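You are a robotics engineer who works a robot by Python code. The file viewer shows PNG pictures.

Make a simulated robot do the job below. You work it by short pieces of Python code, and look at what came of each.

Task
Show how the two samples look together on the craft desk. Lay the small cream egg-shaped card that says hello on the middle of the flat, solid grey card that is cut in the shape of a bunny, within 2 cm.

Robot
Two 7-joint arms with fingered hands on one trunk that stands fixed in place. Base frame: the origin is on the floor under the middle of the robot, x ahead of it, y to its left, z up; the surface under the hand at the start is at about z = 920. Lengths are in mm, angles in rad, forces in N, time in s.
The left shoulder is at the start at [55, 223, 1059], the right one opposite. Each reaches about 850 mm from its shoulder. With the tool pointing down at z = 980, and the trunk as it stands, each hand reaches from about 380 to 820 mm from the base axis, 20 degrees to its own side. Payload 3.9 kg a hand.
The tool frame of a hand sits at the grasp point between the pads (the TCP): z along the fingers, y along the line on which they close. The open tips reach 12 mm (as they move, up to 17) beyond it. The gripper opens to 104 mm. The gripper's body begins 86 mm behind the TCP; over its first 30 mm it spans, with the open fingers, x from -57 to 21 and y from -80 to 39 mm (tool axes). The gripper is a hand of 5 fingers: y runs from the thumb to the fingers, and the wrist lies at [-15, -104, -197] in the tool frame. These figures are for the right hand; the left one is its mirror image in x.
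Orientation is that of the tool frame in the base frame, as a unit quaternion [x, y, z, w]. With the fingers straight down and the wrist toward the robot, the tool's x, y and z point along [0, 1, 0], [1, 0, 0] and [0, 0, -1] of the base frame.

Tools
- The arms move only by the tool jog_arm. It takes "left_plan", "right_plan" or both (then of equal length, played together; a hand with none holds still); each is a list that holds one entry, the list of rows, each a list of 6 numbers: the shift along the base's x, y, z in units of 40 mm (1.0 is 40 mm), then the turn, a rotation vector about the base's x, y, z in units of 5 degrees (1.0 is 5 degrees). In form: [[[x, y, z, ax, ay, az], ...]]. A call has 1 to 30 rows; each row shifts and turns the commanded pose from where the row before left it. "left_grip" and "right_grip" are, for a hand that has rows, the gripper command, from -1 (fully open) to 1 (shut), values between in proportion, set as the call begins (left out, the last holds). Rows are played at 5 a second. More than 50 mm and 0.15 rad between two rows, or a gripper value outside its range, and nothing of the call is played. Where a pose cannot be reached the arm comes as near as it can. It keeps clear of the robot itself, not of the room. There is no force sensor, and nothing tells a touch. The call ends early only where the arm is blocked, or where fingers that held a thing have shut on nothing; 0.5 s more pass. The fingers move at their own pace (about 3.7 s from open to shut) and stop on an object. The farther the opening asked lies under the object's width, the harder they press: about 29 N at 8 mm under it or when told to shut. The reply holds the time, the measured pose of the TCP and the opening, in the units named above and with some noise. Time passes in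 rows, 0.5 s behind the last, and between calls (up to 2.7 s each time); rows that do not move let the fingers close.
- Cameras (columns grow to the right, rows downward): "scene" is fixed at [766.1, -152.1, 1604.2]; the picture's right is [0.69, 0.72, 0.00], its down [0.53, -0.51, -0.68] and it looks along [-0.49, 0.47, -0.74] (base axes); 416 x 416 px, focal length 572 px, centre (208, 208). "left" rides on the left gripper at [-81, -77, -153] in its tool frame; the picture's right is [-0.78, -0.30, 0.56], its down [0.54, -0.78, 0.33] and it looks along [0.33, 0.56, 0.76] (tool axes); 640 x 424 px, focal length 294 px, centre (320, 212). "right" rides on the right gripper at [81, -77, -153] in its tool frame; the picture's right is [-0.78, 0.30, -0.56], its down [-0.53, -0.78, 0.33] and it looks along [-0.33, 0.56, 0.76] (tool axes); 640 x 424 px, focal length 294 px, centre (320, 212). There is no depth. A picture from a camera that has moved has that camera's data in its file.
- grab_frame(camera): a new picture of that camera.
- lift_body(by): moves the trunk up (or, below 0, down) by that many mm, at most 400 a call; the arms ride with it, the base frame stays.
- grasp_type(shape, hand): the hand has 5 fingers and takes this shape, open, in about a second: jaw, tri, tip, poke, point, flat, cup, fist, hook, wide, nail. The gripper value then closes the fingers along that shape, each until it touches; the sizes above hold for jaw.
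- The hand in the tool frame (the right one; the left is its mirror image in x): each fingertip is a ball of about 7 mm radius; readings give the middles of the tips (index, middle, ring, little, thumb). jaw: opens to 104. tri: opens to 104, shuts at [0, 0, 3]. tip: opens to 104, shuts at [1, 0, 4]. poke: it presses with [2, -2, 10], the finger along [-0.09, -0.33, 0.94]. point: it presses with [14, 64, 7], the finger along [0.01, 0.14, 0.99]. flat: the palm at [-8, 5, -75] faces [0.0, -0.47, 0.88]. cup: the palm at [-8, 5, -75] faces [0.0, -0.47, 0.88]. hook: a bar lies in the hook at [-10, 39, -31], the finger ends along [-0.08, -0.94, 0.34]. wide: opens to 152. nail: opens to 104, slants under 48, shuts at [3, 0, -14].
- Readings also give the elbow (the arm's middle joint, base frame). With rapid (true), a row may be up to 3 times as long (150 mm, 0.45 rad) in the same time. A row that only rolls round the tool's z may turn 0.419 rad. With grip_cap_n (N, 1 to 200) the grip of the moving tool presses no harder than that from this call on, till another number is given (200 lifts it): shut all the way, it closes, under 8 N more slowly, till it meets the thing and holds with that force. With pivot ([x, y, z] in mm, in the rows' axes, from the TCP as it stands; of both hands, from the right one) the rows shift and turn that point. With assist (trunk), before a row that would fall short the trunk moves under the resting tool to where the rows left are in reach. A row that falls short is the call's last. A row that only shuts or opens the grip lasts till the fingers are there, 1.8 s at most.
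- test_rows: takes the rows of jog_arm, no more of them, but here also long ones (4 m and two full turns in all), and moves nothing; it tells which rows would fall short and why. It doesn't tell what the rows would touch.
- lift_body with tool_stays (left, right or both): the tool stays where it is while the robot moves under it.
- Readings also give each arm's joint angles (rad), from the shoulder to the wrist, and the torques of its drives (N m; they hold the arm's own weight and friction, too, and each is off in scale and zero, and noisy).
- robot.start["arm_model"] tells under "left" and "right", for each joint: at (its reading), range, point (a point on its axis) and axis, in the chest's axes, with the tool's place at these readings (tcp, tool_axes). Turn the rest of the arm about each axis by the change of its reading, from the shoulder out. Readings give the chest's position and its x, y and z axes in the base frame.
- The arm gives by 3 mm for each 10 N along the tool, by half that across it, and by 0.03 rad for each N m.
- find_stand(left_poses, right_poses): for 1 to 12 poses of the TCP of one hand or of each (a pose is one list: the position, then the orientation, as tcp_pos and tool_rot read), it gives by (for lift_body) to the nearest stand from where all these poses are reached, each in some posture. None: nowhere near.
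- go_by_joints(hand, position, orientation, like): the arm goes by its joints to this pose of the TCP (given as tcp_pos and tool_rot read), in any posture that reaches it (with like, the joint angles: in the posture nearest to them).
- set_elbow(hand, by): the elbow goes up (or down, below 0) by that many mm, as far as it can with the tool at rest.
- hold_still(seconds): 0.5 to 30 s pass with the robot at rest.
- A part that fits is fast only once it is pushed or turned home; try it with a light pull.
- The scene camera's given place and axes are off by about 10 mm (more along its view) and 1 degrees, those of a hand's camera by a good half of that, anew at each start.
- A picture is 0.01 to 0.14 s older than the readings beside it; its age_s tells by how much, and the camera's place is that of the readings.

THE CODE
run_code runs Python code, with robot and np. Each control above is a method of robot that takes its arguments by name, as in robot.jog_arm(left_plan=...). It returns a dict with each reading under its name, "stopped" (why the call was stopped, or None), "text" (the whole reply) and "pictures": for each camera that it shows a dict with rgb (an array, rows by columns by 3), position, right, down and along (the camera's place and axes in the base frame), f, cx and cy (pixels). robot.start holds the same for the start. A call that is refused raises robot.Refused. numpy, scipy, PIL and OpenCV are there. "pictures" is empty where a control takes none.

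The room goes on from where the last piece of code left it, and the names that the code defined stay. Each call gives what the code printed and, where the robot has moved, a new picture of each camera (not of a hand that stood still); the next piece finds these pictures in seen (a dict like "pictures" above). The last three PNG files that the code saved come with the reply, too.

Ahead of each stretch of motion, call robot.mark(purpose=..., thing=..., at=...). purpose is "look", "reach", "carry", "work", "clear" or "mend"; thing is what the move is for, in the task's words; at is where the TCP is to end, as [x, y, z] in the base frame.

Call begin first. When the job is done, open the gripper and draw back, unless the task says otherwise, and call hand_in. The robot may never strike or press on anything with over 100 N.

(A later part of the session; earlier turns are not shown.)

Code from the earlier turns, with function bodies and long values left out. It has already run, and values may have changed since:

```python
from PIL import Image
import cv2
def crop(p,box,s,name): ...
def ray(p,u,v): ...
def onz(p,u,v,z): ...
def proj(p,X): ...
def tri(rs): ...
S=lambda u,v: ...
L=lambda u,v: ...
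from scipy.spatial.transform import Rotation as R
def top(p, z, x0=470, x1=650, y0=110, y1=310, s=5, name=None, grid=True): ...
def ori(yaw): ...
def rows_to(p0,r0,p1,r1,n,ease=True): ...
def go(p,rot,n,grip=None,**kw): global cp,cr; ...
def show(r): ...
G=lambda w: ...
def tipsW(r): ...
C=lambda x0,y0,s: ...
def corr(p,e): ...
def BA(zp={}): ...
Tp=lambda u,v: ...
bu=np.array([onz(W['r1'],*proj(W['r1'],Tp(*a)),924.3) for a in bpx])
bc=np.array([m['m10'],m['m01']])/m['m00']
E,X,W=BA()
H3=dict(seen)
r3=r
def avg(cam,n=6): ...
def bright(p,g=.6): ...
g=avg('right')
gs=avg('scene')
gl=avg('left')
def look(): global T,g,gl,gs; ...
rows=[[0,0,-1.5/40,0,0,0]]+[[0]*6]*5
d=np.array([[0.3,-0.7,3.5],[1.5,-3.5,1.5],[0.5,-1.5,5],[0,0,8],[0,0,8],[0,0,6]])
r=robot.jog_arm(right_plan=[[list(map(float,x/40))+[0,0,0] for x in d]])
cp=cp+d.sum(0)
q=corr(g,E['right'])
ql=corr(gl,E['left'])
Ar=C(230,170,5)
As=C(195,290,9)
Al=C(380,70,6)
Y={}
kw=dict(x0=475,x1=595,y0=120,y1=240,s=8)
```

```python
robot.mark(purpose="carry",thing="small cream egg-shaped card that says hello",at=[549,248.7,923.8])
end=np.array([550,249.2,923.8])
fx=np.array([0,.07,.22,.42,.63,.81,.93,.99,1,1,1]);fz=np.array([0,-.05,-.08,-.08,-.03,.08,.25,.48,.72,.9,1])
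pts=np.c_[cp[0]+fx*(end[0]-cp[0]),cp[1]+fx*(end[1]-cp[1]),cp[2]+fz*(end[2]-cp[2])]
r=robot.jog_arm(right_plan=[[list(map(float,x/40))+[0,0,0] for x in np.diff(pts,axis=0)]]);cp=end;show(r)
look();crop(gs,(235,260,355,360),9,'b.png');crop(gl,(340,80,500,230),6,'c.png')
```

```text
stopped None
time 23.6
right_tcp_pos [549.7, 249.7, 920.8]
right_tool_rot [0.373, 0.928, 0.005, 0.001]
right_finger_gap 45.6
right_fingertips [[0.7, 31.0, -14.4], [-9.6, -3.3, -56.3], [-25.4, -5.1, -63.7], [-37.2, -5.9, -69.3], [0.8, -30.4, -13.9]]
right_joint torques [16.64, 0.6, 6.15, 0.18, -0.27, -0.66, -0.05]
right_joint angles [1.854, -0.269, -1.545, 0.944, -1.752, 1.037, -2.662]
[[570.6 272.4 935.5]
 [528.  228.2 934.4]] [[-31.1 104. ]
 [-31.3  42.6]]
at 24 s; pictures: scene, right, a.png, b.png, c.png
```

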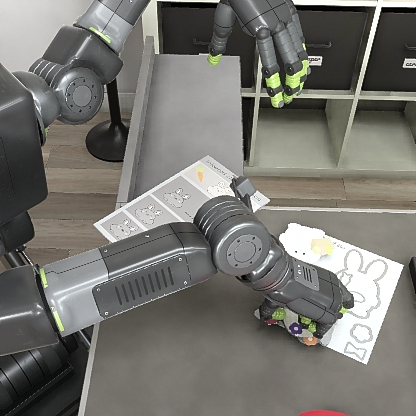

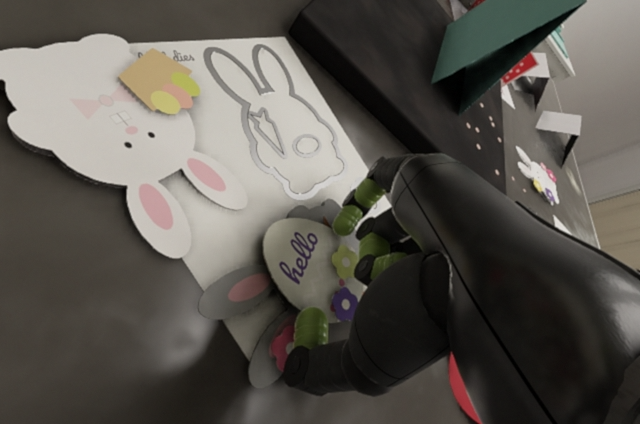

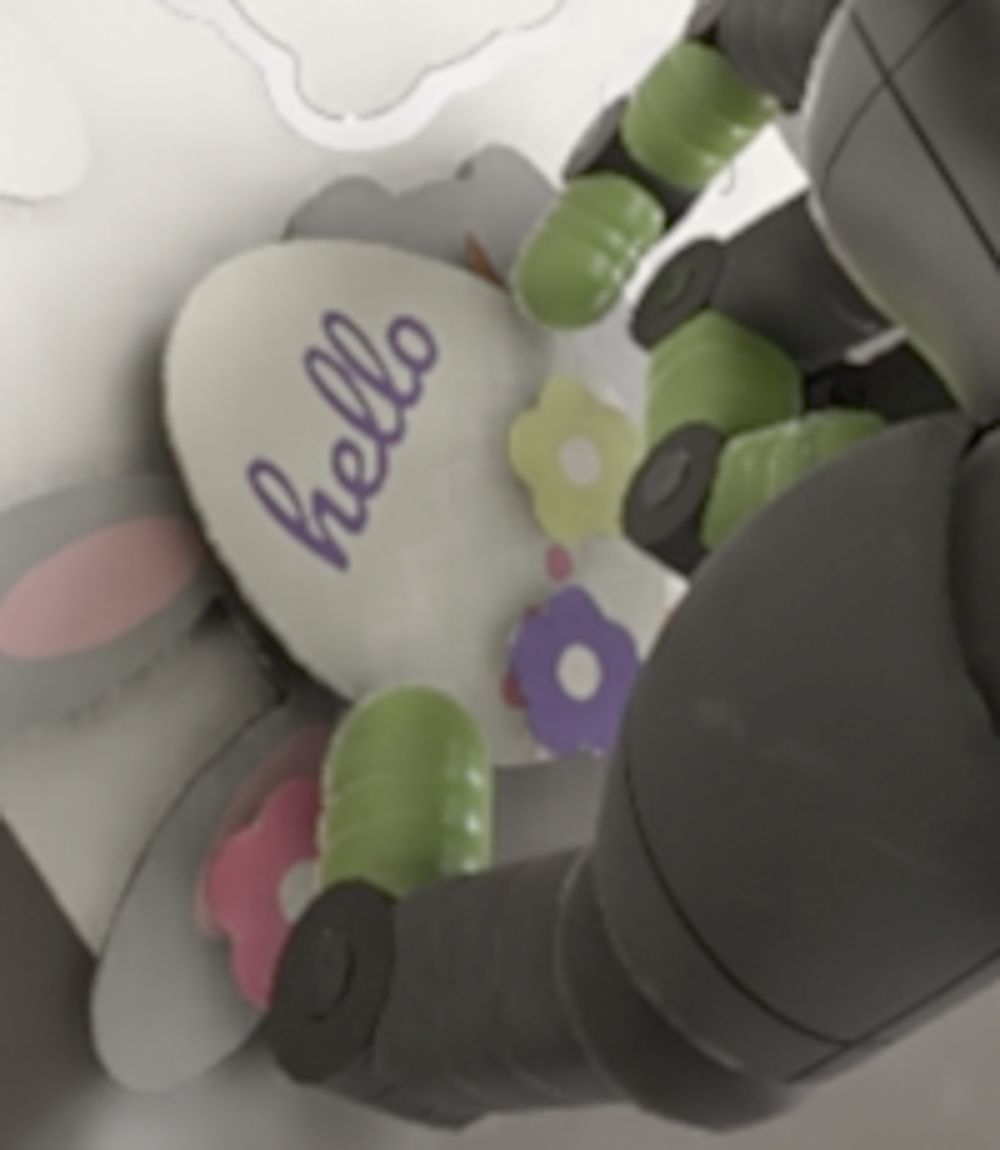

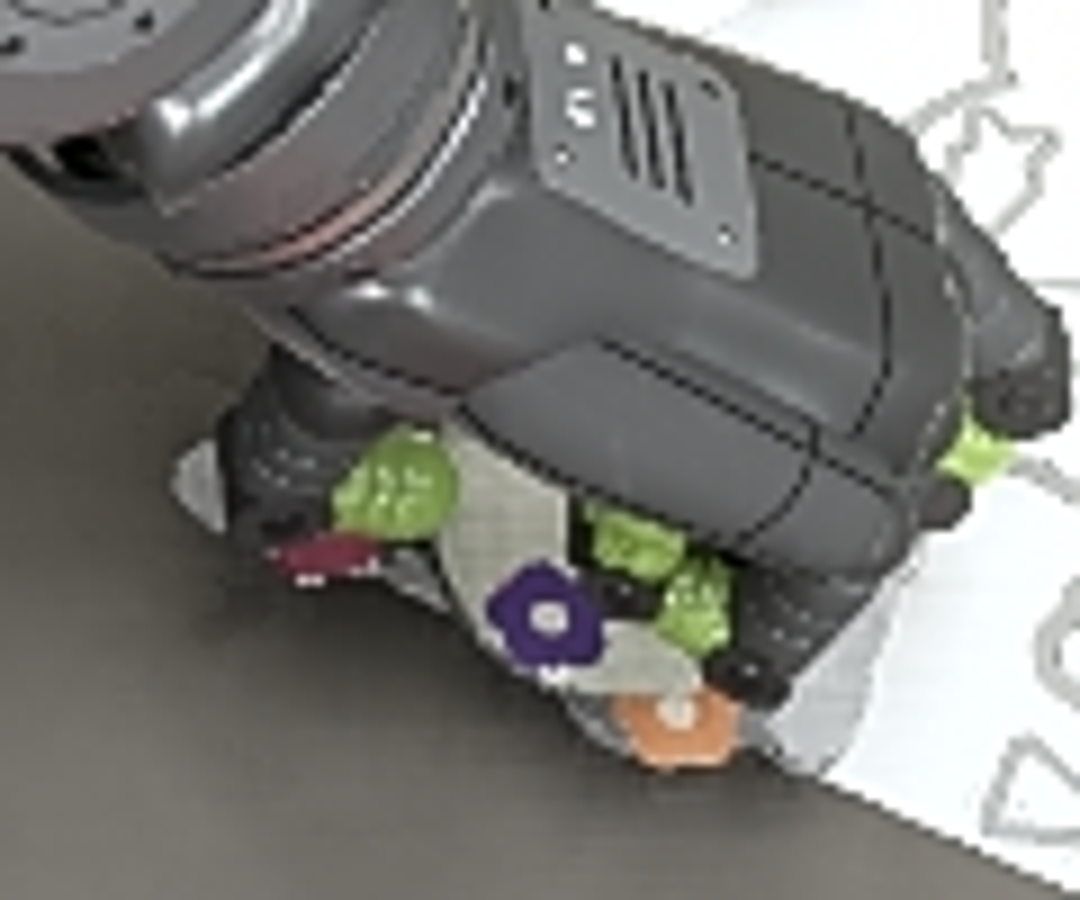

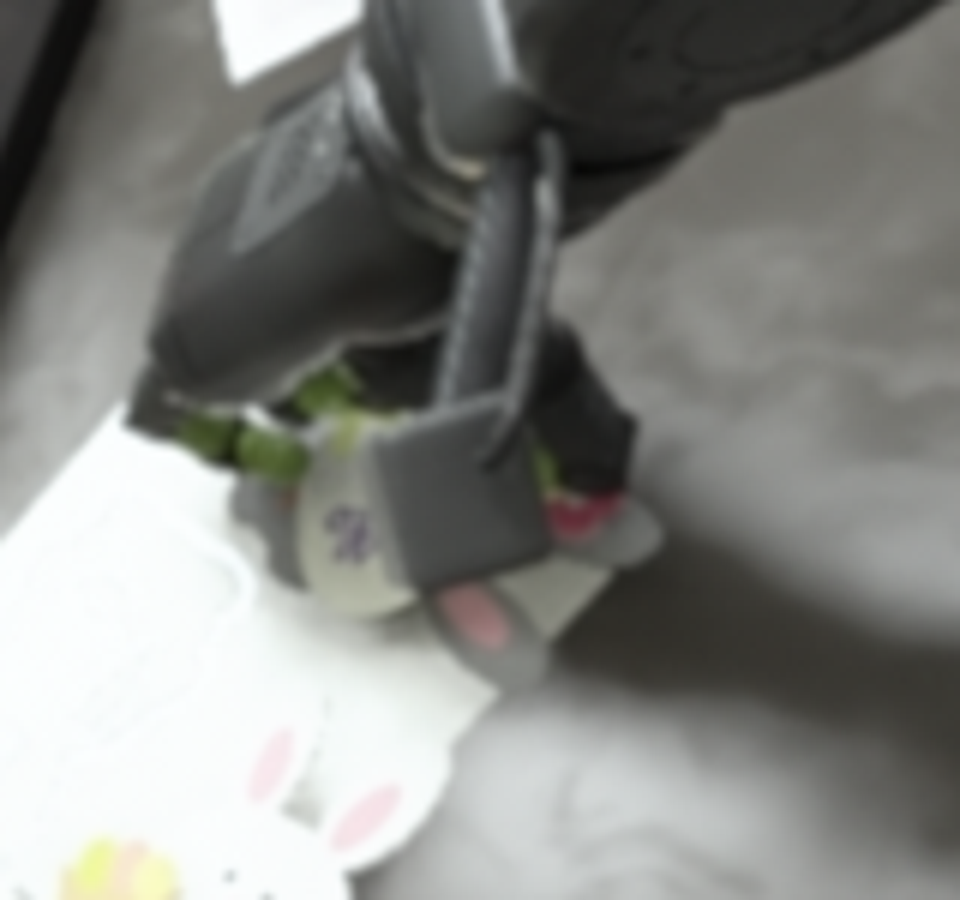

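```python
Rr=R.from_quat(r['right_tool_rot']);print(g['position']-Rr.apply([81,-77,-153]))
print(H3['right']['position']-R.from_quat(r3['right_tool_rot']).apply([81,-77,-153]),r3['right_tcp_pos'])
q=corr(g,E['right'])
print('purple',tri([ray(q,*Ar(579,671)),ray(W['s'],235+548/9,260+616/9)]))
print('orange',onz(W['s'],235+677/9,260+711/9,927.7))
print('white bunny eyes',onz(q,128,147.5,926),onz(q,151.5,134.3,926),X['we1'],X['we2'])
print('carrot tip',onz(q,*Ar(469,230),927),X['ct'])
print(r['text'])
```

```text
[549.4 249.8 921.9]
[528.3 173.9 930.1] [529.7, 174.7, 932.0]
purple (array([555.2, 227.2, 933. ]), [0.6, 0.6])
orange [577.  231.1 927.7]
white bunny eyes [467.3 333.1 926. ] [478.5 340.4 926. ] [467.3 333.2 926. ] [477.9 339.  925.9]
carrot tip [566.5 282.4 927. ] [564.6 281.  927.5]
time: 23.6
left_tcp_pos: [350.0, 325.7, 1180.1]
left_tool_rot: [0.708, 0.707, -0.001, 0.0]
left_finger_gap: 103.4
left_shape: jaw
left_fingertips: [[-6.3, 57.9, 2.6], [10.3, 59.2, 4.4], [28.3, 59.7, -1.0], [42.0, 57.4, -18.9], [-0.3, -58.7, 1.6]]
left_joint angles: [0.429, 2.147, 0.518, 1.943, 2.096, -1.452, 0.593]
left_joint torques: [3.7, 8.32, 4.12, -4.17, -0.38, 0.69, 0.06]
left_elbow: [20.5, 493.4, 1243.2]
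right_tcp_pos: [549.7, 249.7, 920.8]
right_tool_rot: [0.373, 0.928, 0.005, 0.001]
right_finger_gap: 45.6
right_shape: nail
right_fingertips: [[0.7, 31.0, -14.4], [-9.6, -3.3, -56.3], [-25.4, -5.1, -63.7], [-37.2, -5.9, -69.3], [0.8, -30.4, -13.9]]
right_joint angles: [1.854, -0.269, -1.545, 0.944, -1.752, 1.037, -2.662]
right_joint torques: [16.64, 0.6, 6.15, 0.18, -0.27, -0.66, -0.05]
right_elbow: [363.1, -115.3, 1100.4]
right joints allow a turn about the tool's z of: [0.524, -0.175]
trunk travel left (down, up): [-182.0, 209.0]
chest position: [16.1, 2.3, 1064.5]
chest axes: [[0.9876, -0.0004, -0.1572], [0.0, 1.0, -0.0026], [0.1572, 0.0026, 0.9876]]
at 24 s; pictures: none, as the robot has not moved
```

```python
robot.mark(purpose="clear",thing="small cream egg-shaped card that says hello",at=[549.5,249.5,928])
d=np.array([[0,0,1.2],[0,0,2],[0,0,1.8],[0,0,1]])
r=robot.jog_arm(right_plan=[[list(map(float,x/40))+[0,0,0] for x in d]],right_grip=G(56));cp=cp+d.sum(0);show(r)
look();crop(gs,(235,260,355,360),9,'b.png');crop(gl,(340,80,500,230),6,'c.png')
```

```text
stopped None
time 24.8
right_tcp_pos [549.1, 249.0, 929.0]
right_tool_rot [0.373, 0.928, 0.005, 0.001]
right_finger_gap 56.1
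right_fingertips [[0.2, 34.6, -7.6], [-8.7, -3.7, -48.1], [-25.5, -6.1, -57.8], [-36.6, -8.6, -63.3], [0.9, -35.9, -9.4]]
right_joint torques [17.0, 1.03, 6.24, 0.43, -0.28, -0.7, -0.02]
right_joint angles [1.864, -0.269, -1.536, 0.941, -1.744, 1.047, -2.667]
[[572.9 274.  936.9]
 [523.6 223.6 938. ]] [[-30.5 106.7]
 [-31.4  36.2]]
at 25 s; pictures: scene, right, a.png, b.png, c.png
```

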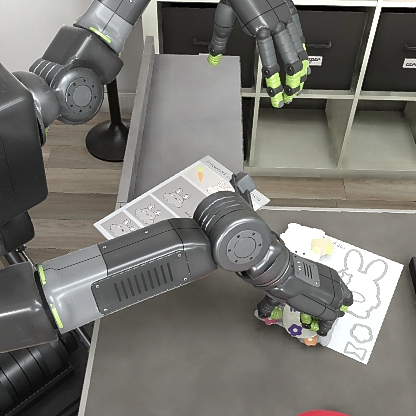

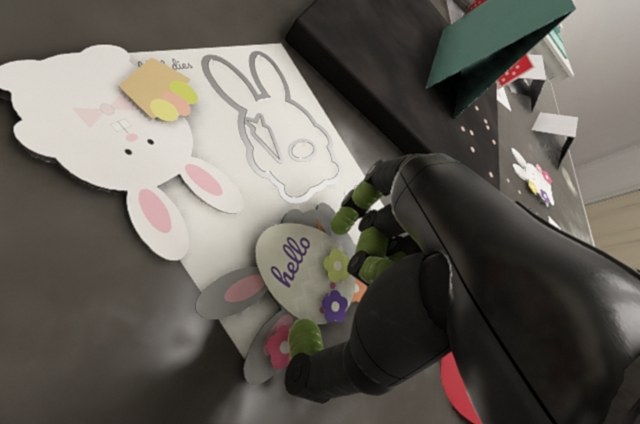

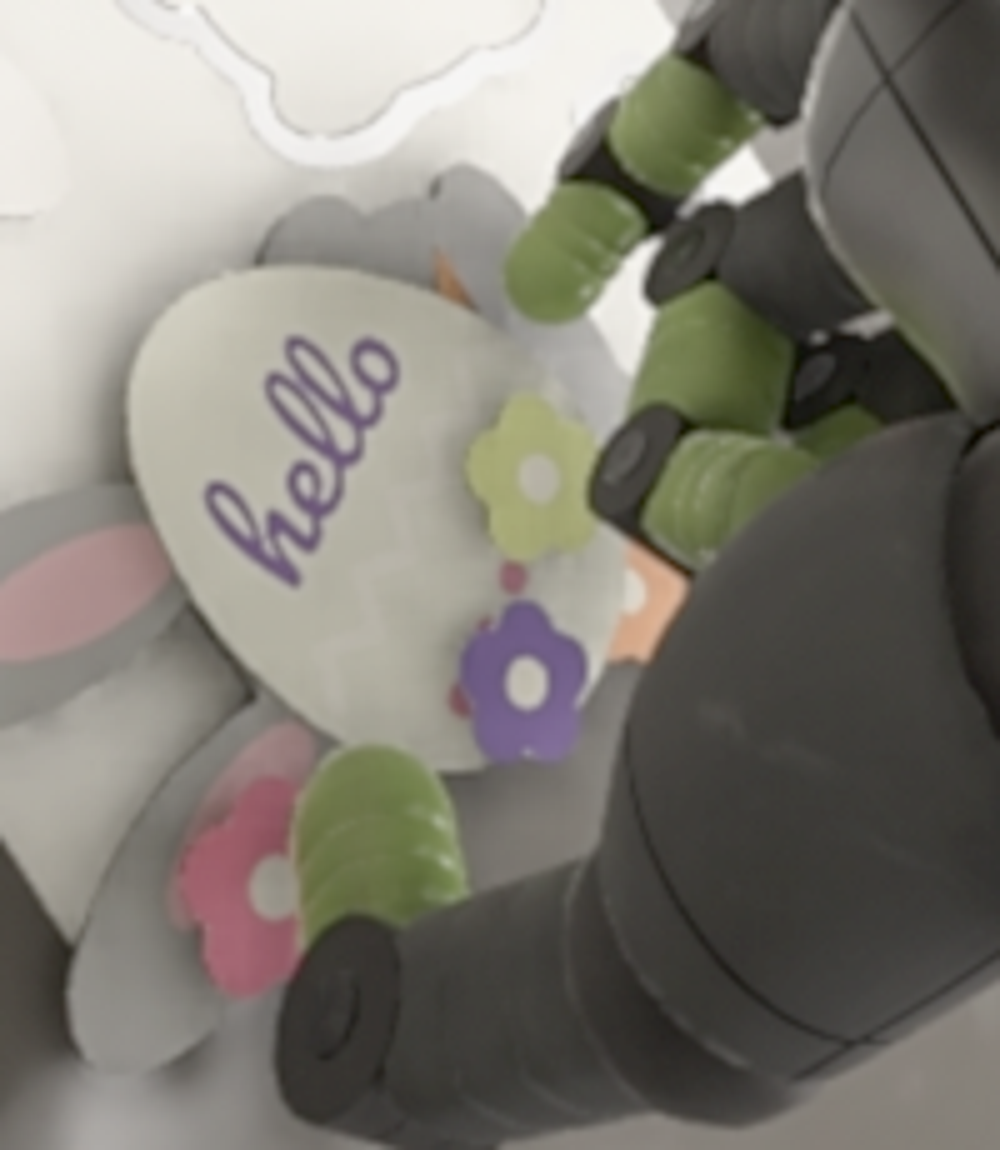

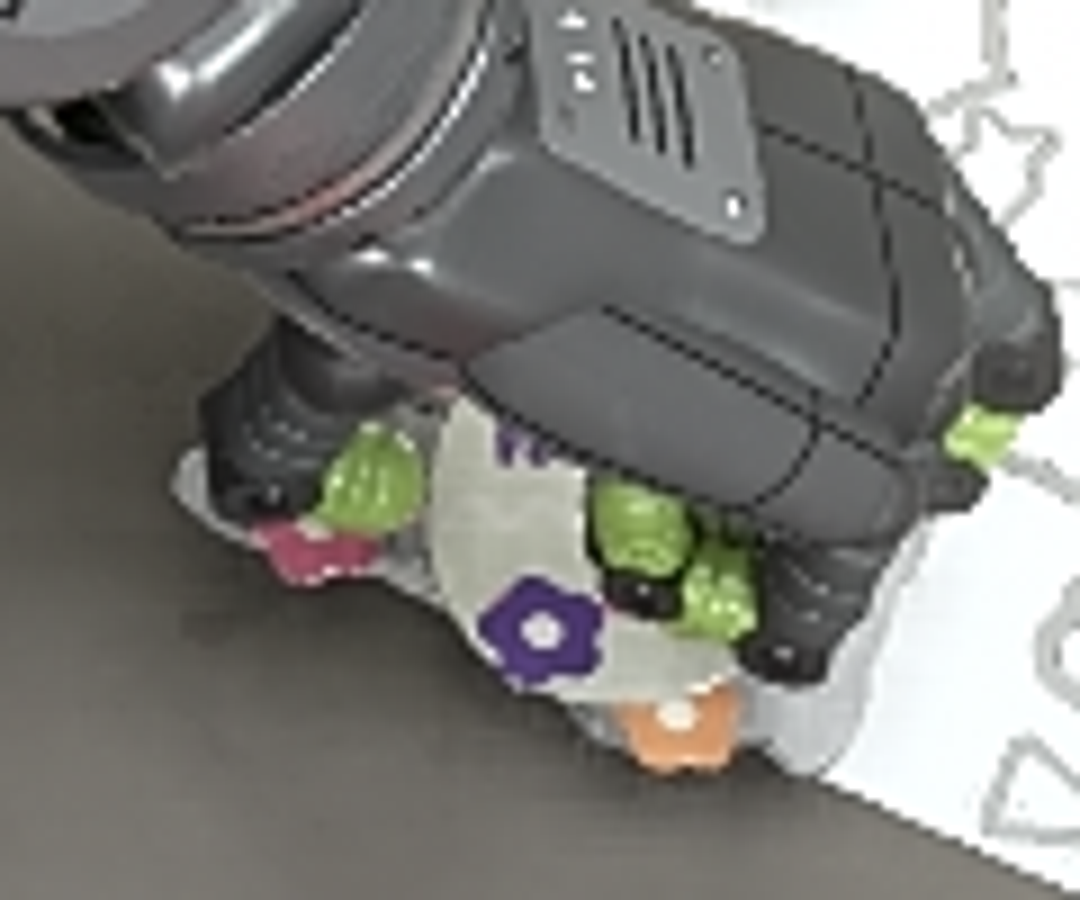

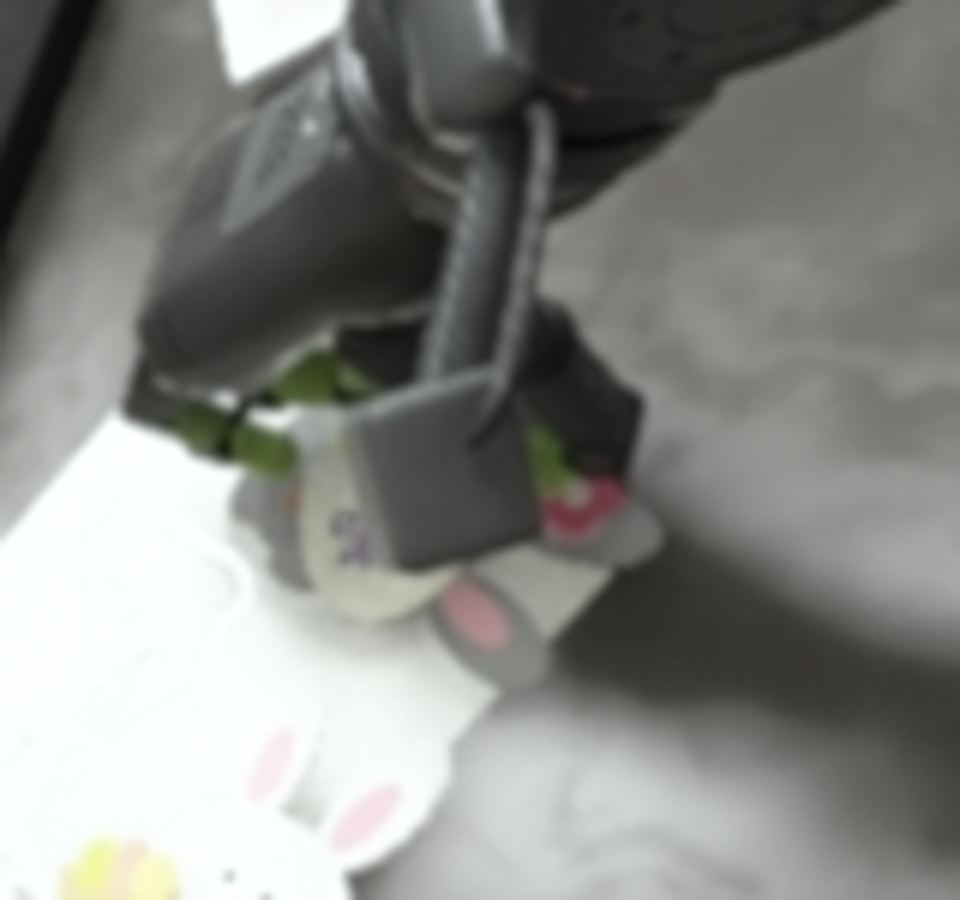

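```python
d=np.array([[0,0,14],[0,-2,22],[-1,-9,26],[-2,-17,26],[-3,-23,22],[-3,-25,18],[-3,-21,12],[-2,-15,7],[-1,-8,3]],float)
end=cp+d.sum(0)
robot.mark(purpose="clear",thing="small cream egg-shaped card that says hello",at=[float(x) for x in end])
r=robot.jog_arm(right_plan=[[list(map(float,x/40))+[0,0,0] for x in d]],right_grip=-1);cp=end;show(r)
g=avg('right');gs=avg('scene');gl=avg('left')
kw=dict(x0=460,x1=620,y0=180,y1=320,s=6)
for p,c,n in [(g,'right','a.png'),(gs,'scene','b.png'),(gl,'left','c.png')]:
    im=top(corr(p,E[c]),927,**kw)
    cv2.polylines(im,[np.c_[(bu[:,0]-460)*6,(320-bu[:,1])*6].astype(np.int32)],True,(255,0,0),1)
    cv2.circle(im,(int((bc[0]-460)*6),int((320-bc[1])*6)),5,(255,0,0),-1)
    Image.fromarray(im).save(n)
```

```text
stopped None
time 27.0
right_tcp_pos [532.5, 130.0, 1078.9]
right_tool_rot [0.373, 0.928, 0.006, 0.001]
right_finger_gap 92.1
right_fingertips [[0.6, 58.5, 2.0], [-9.2, -4.0, -47.2], [-25.1, -7.2, -55.0], [-36.1, -8.2, -61.9], [-0.3, -60.6, 1.7]]
right_joint torques [15.98, 1.39, 7.33, -1.52, -0.16, -0.57, -0.11]
right_joint angles [2.136, 0.075, -1.457, 1.237, -1.491, 1.225, -2.705]
at 30 s; pictures: scene, right, a.png, b.png, c.png
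```

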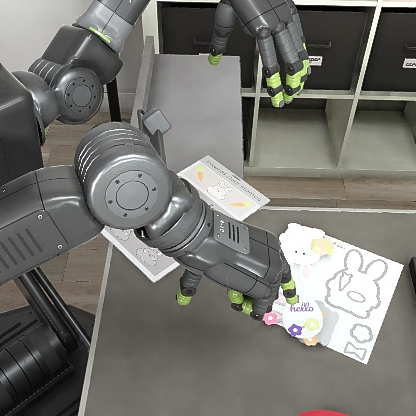

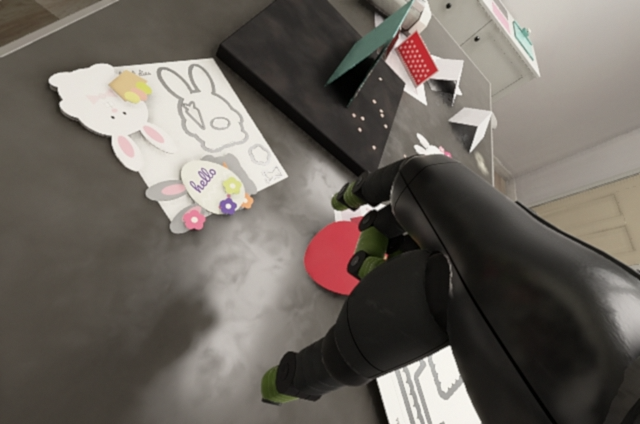

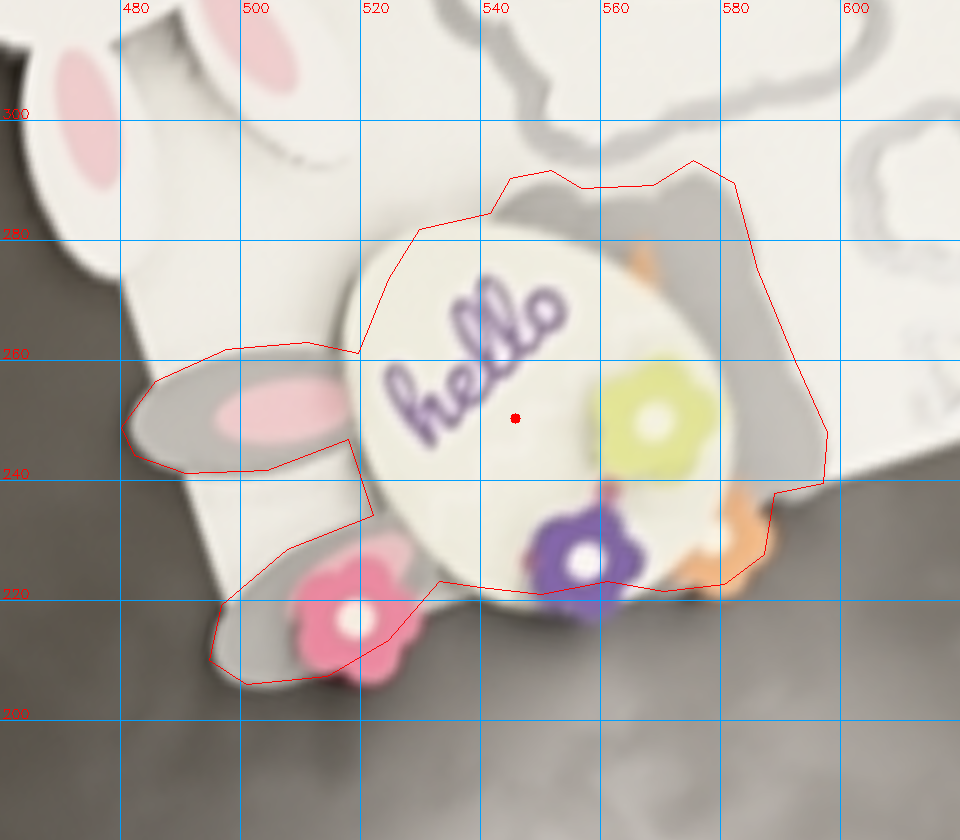

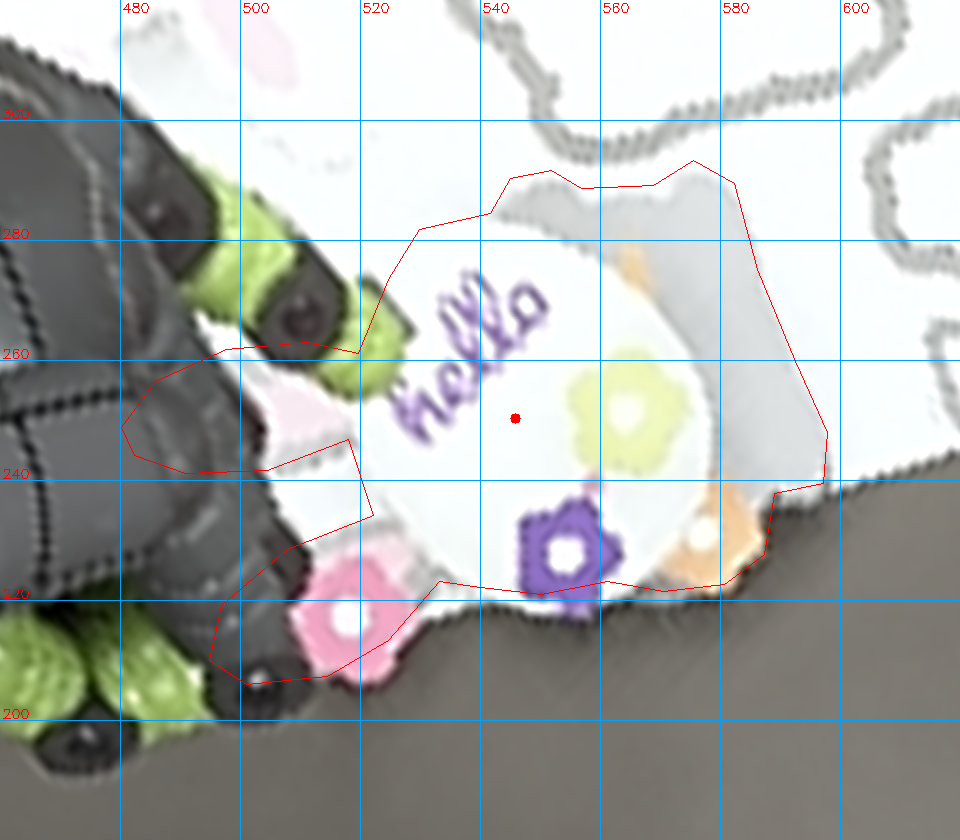

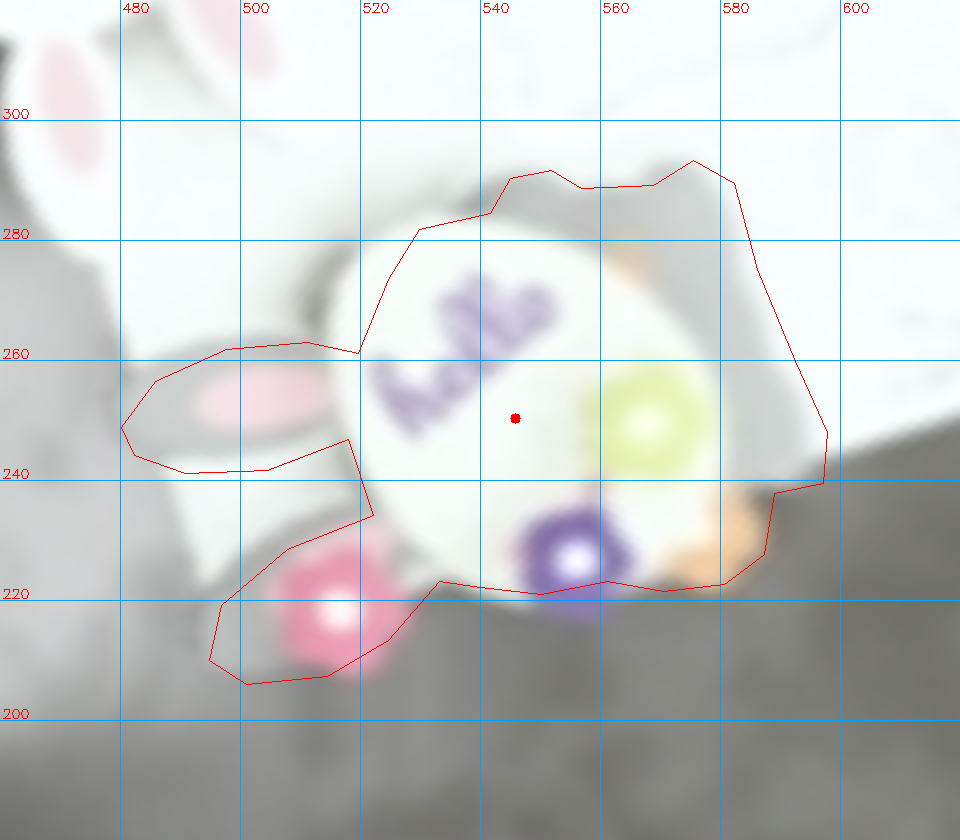

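Request:
hand_in()

```text
Handed in.
```

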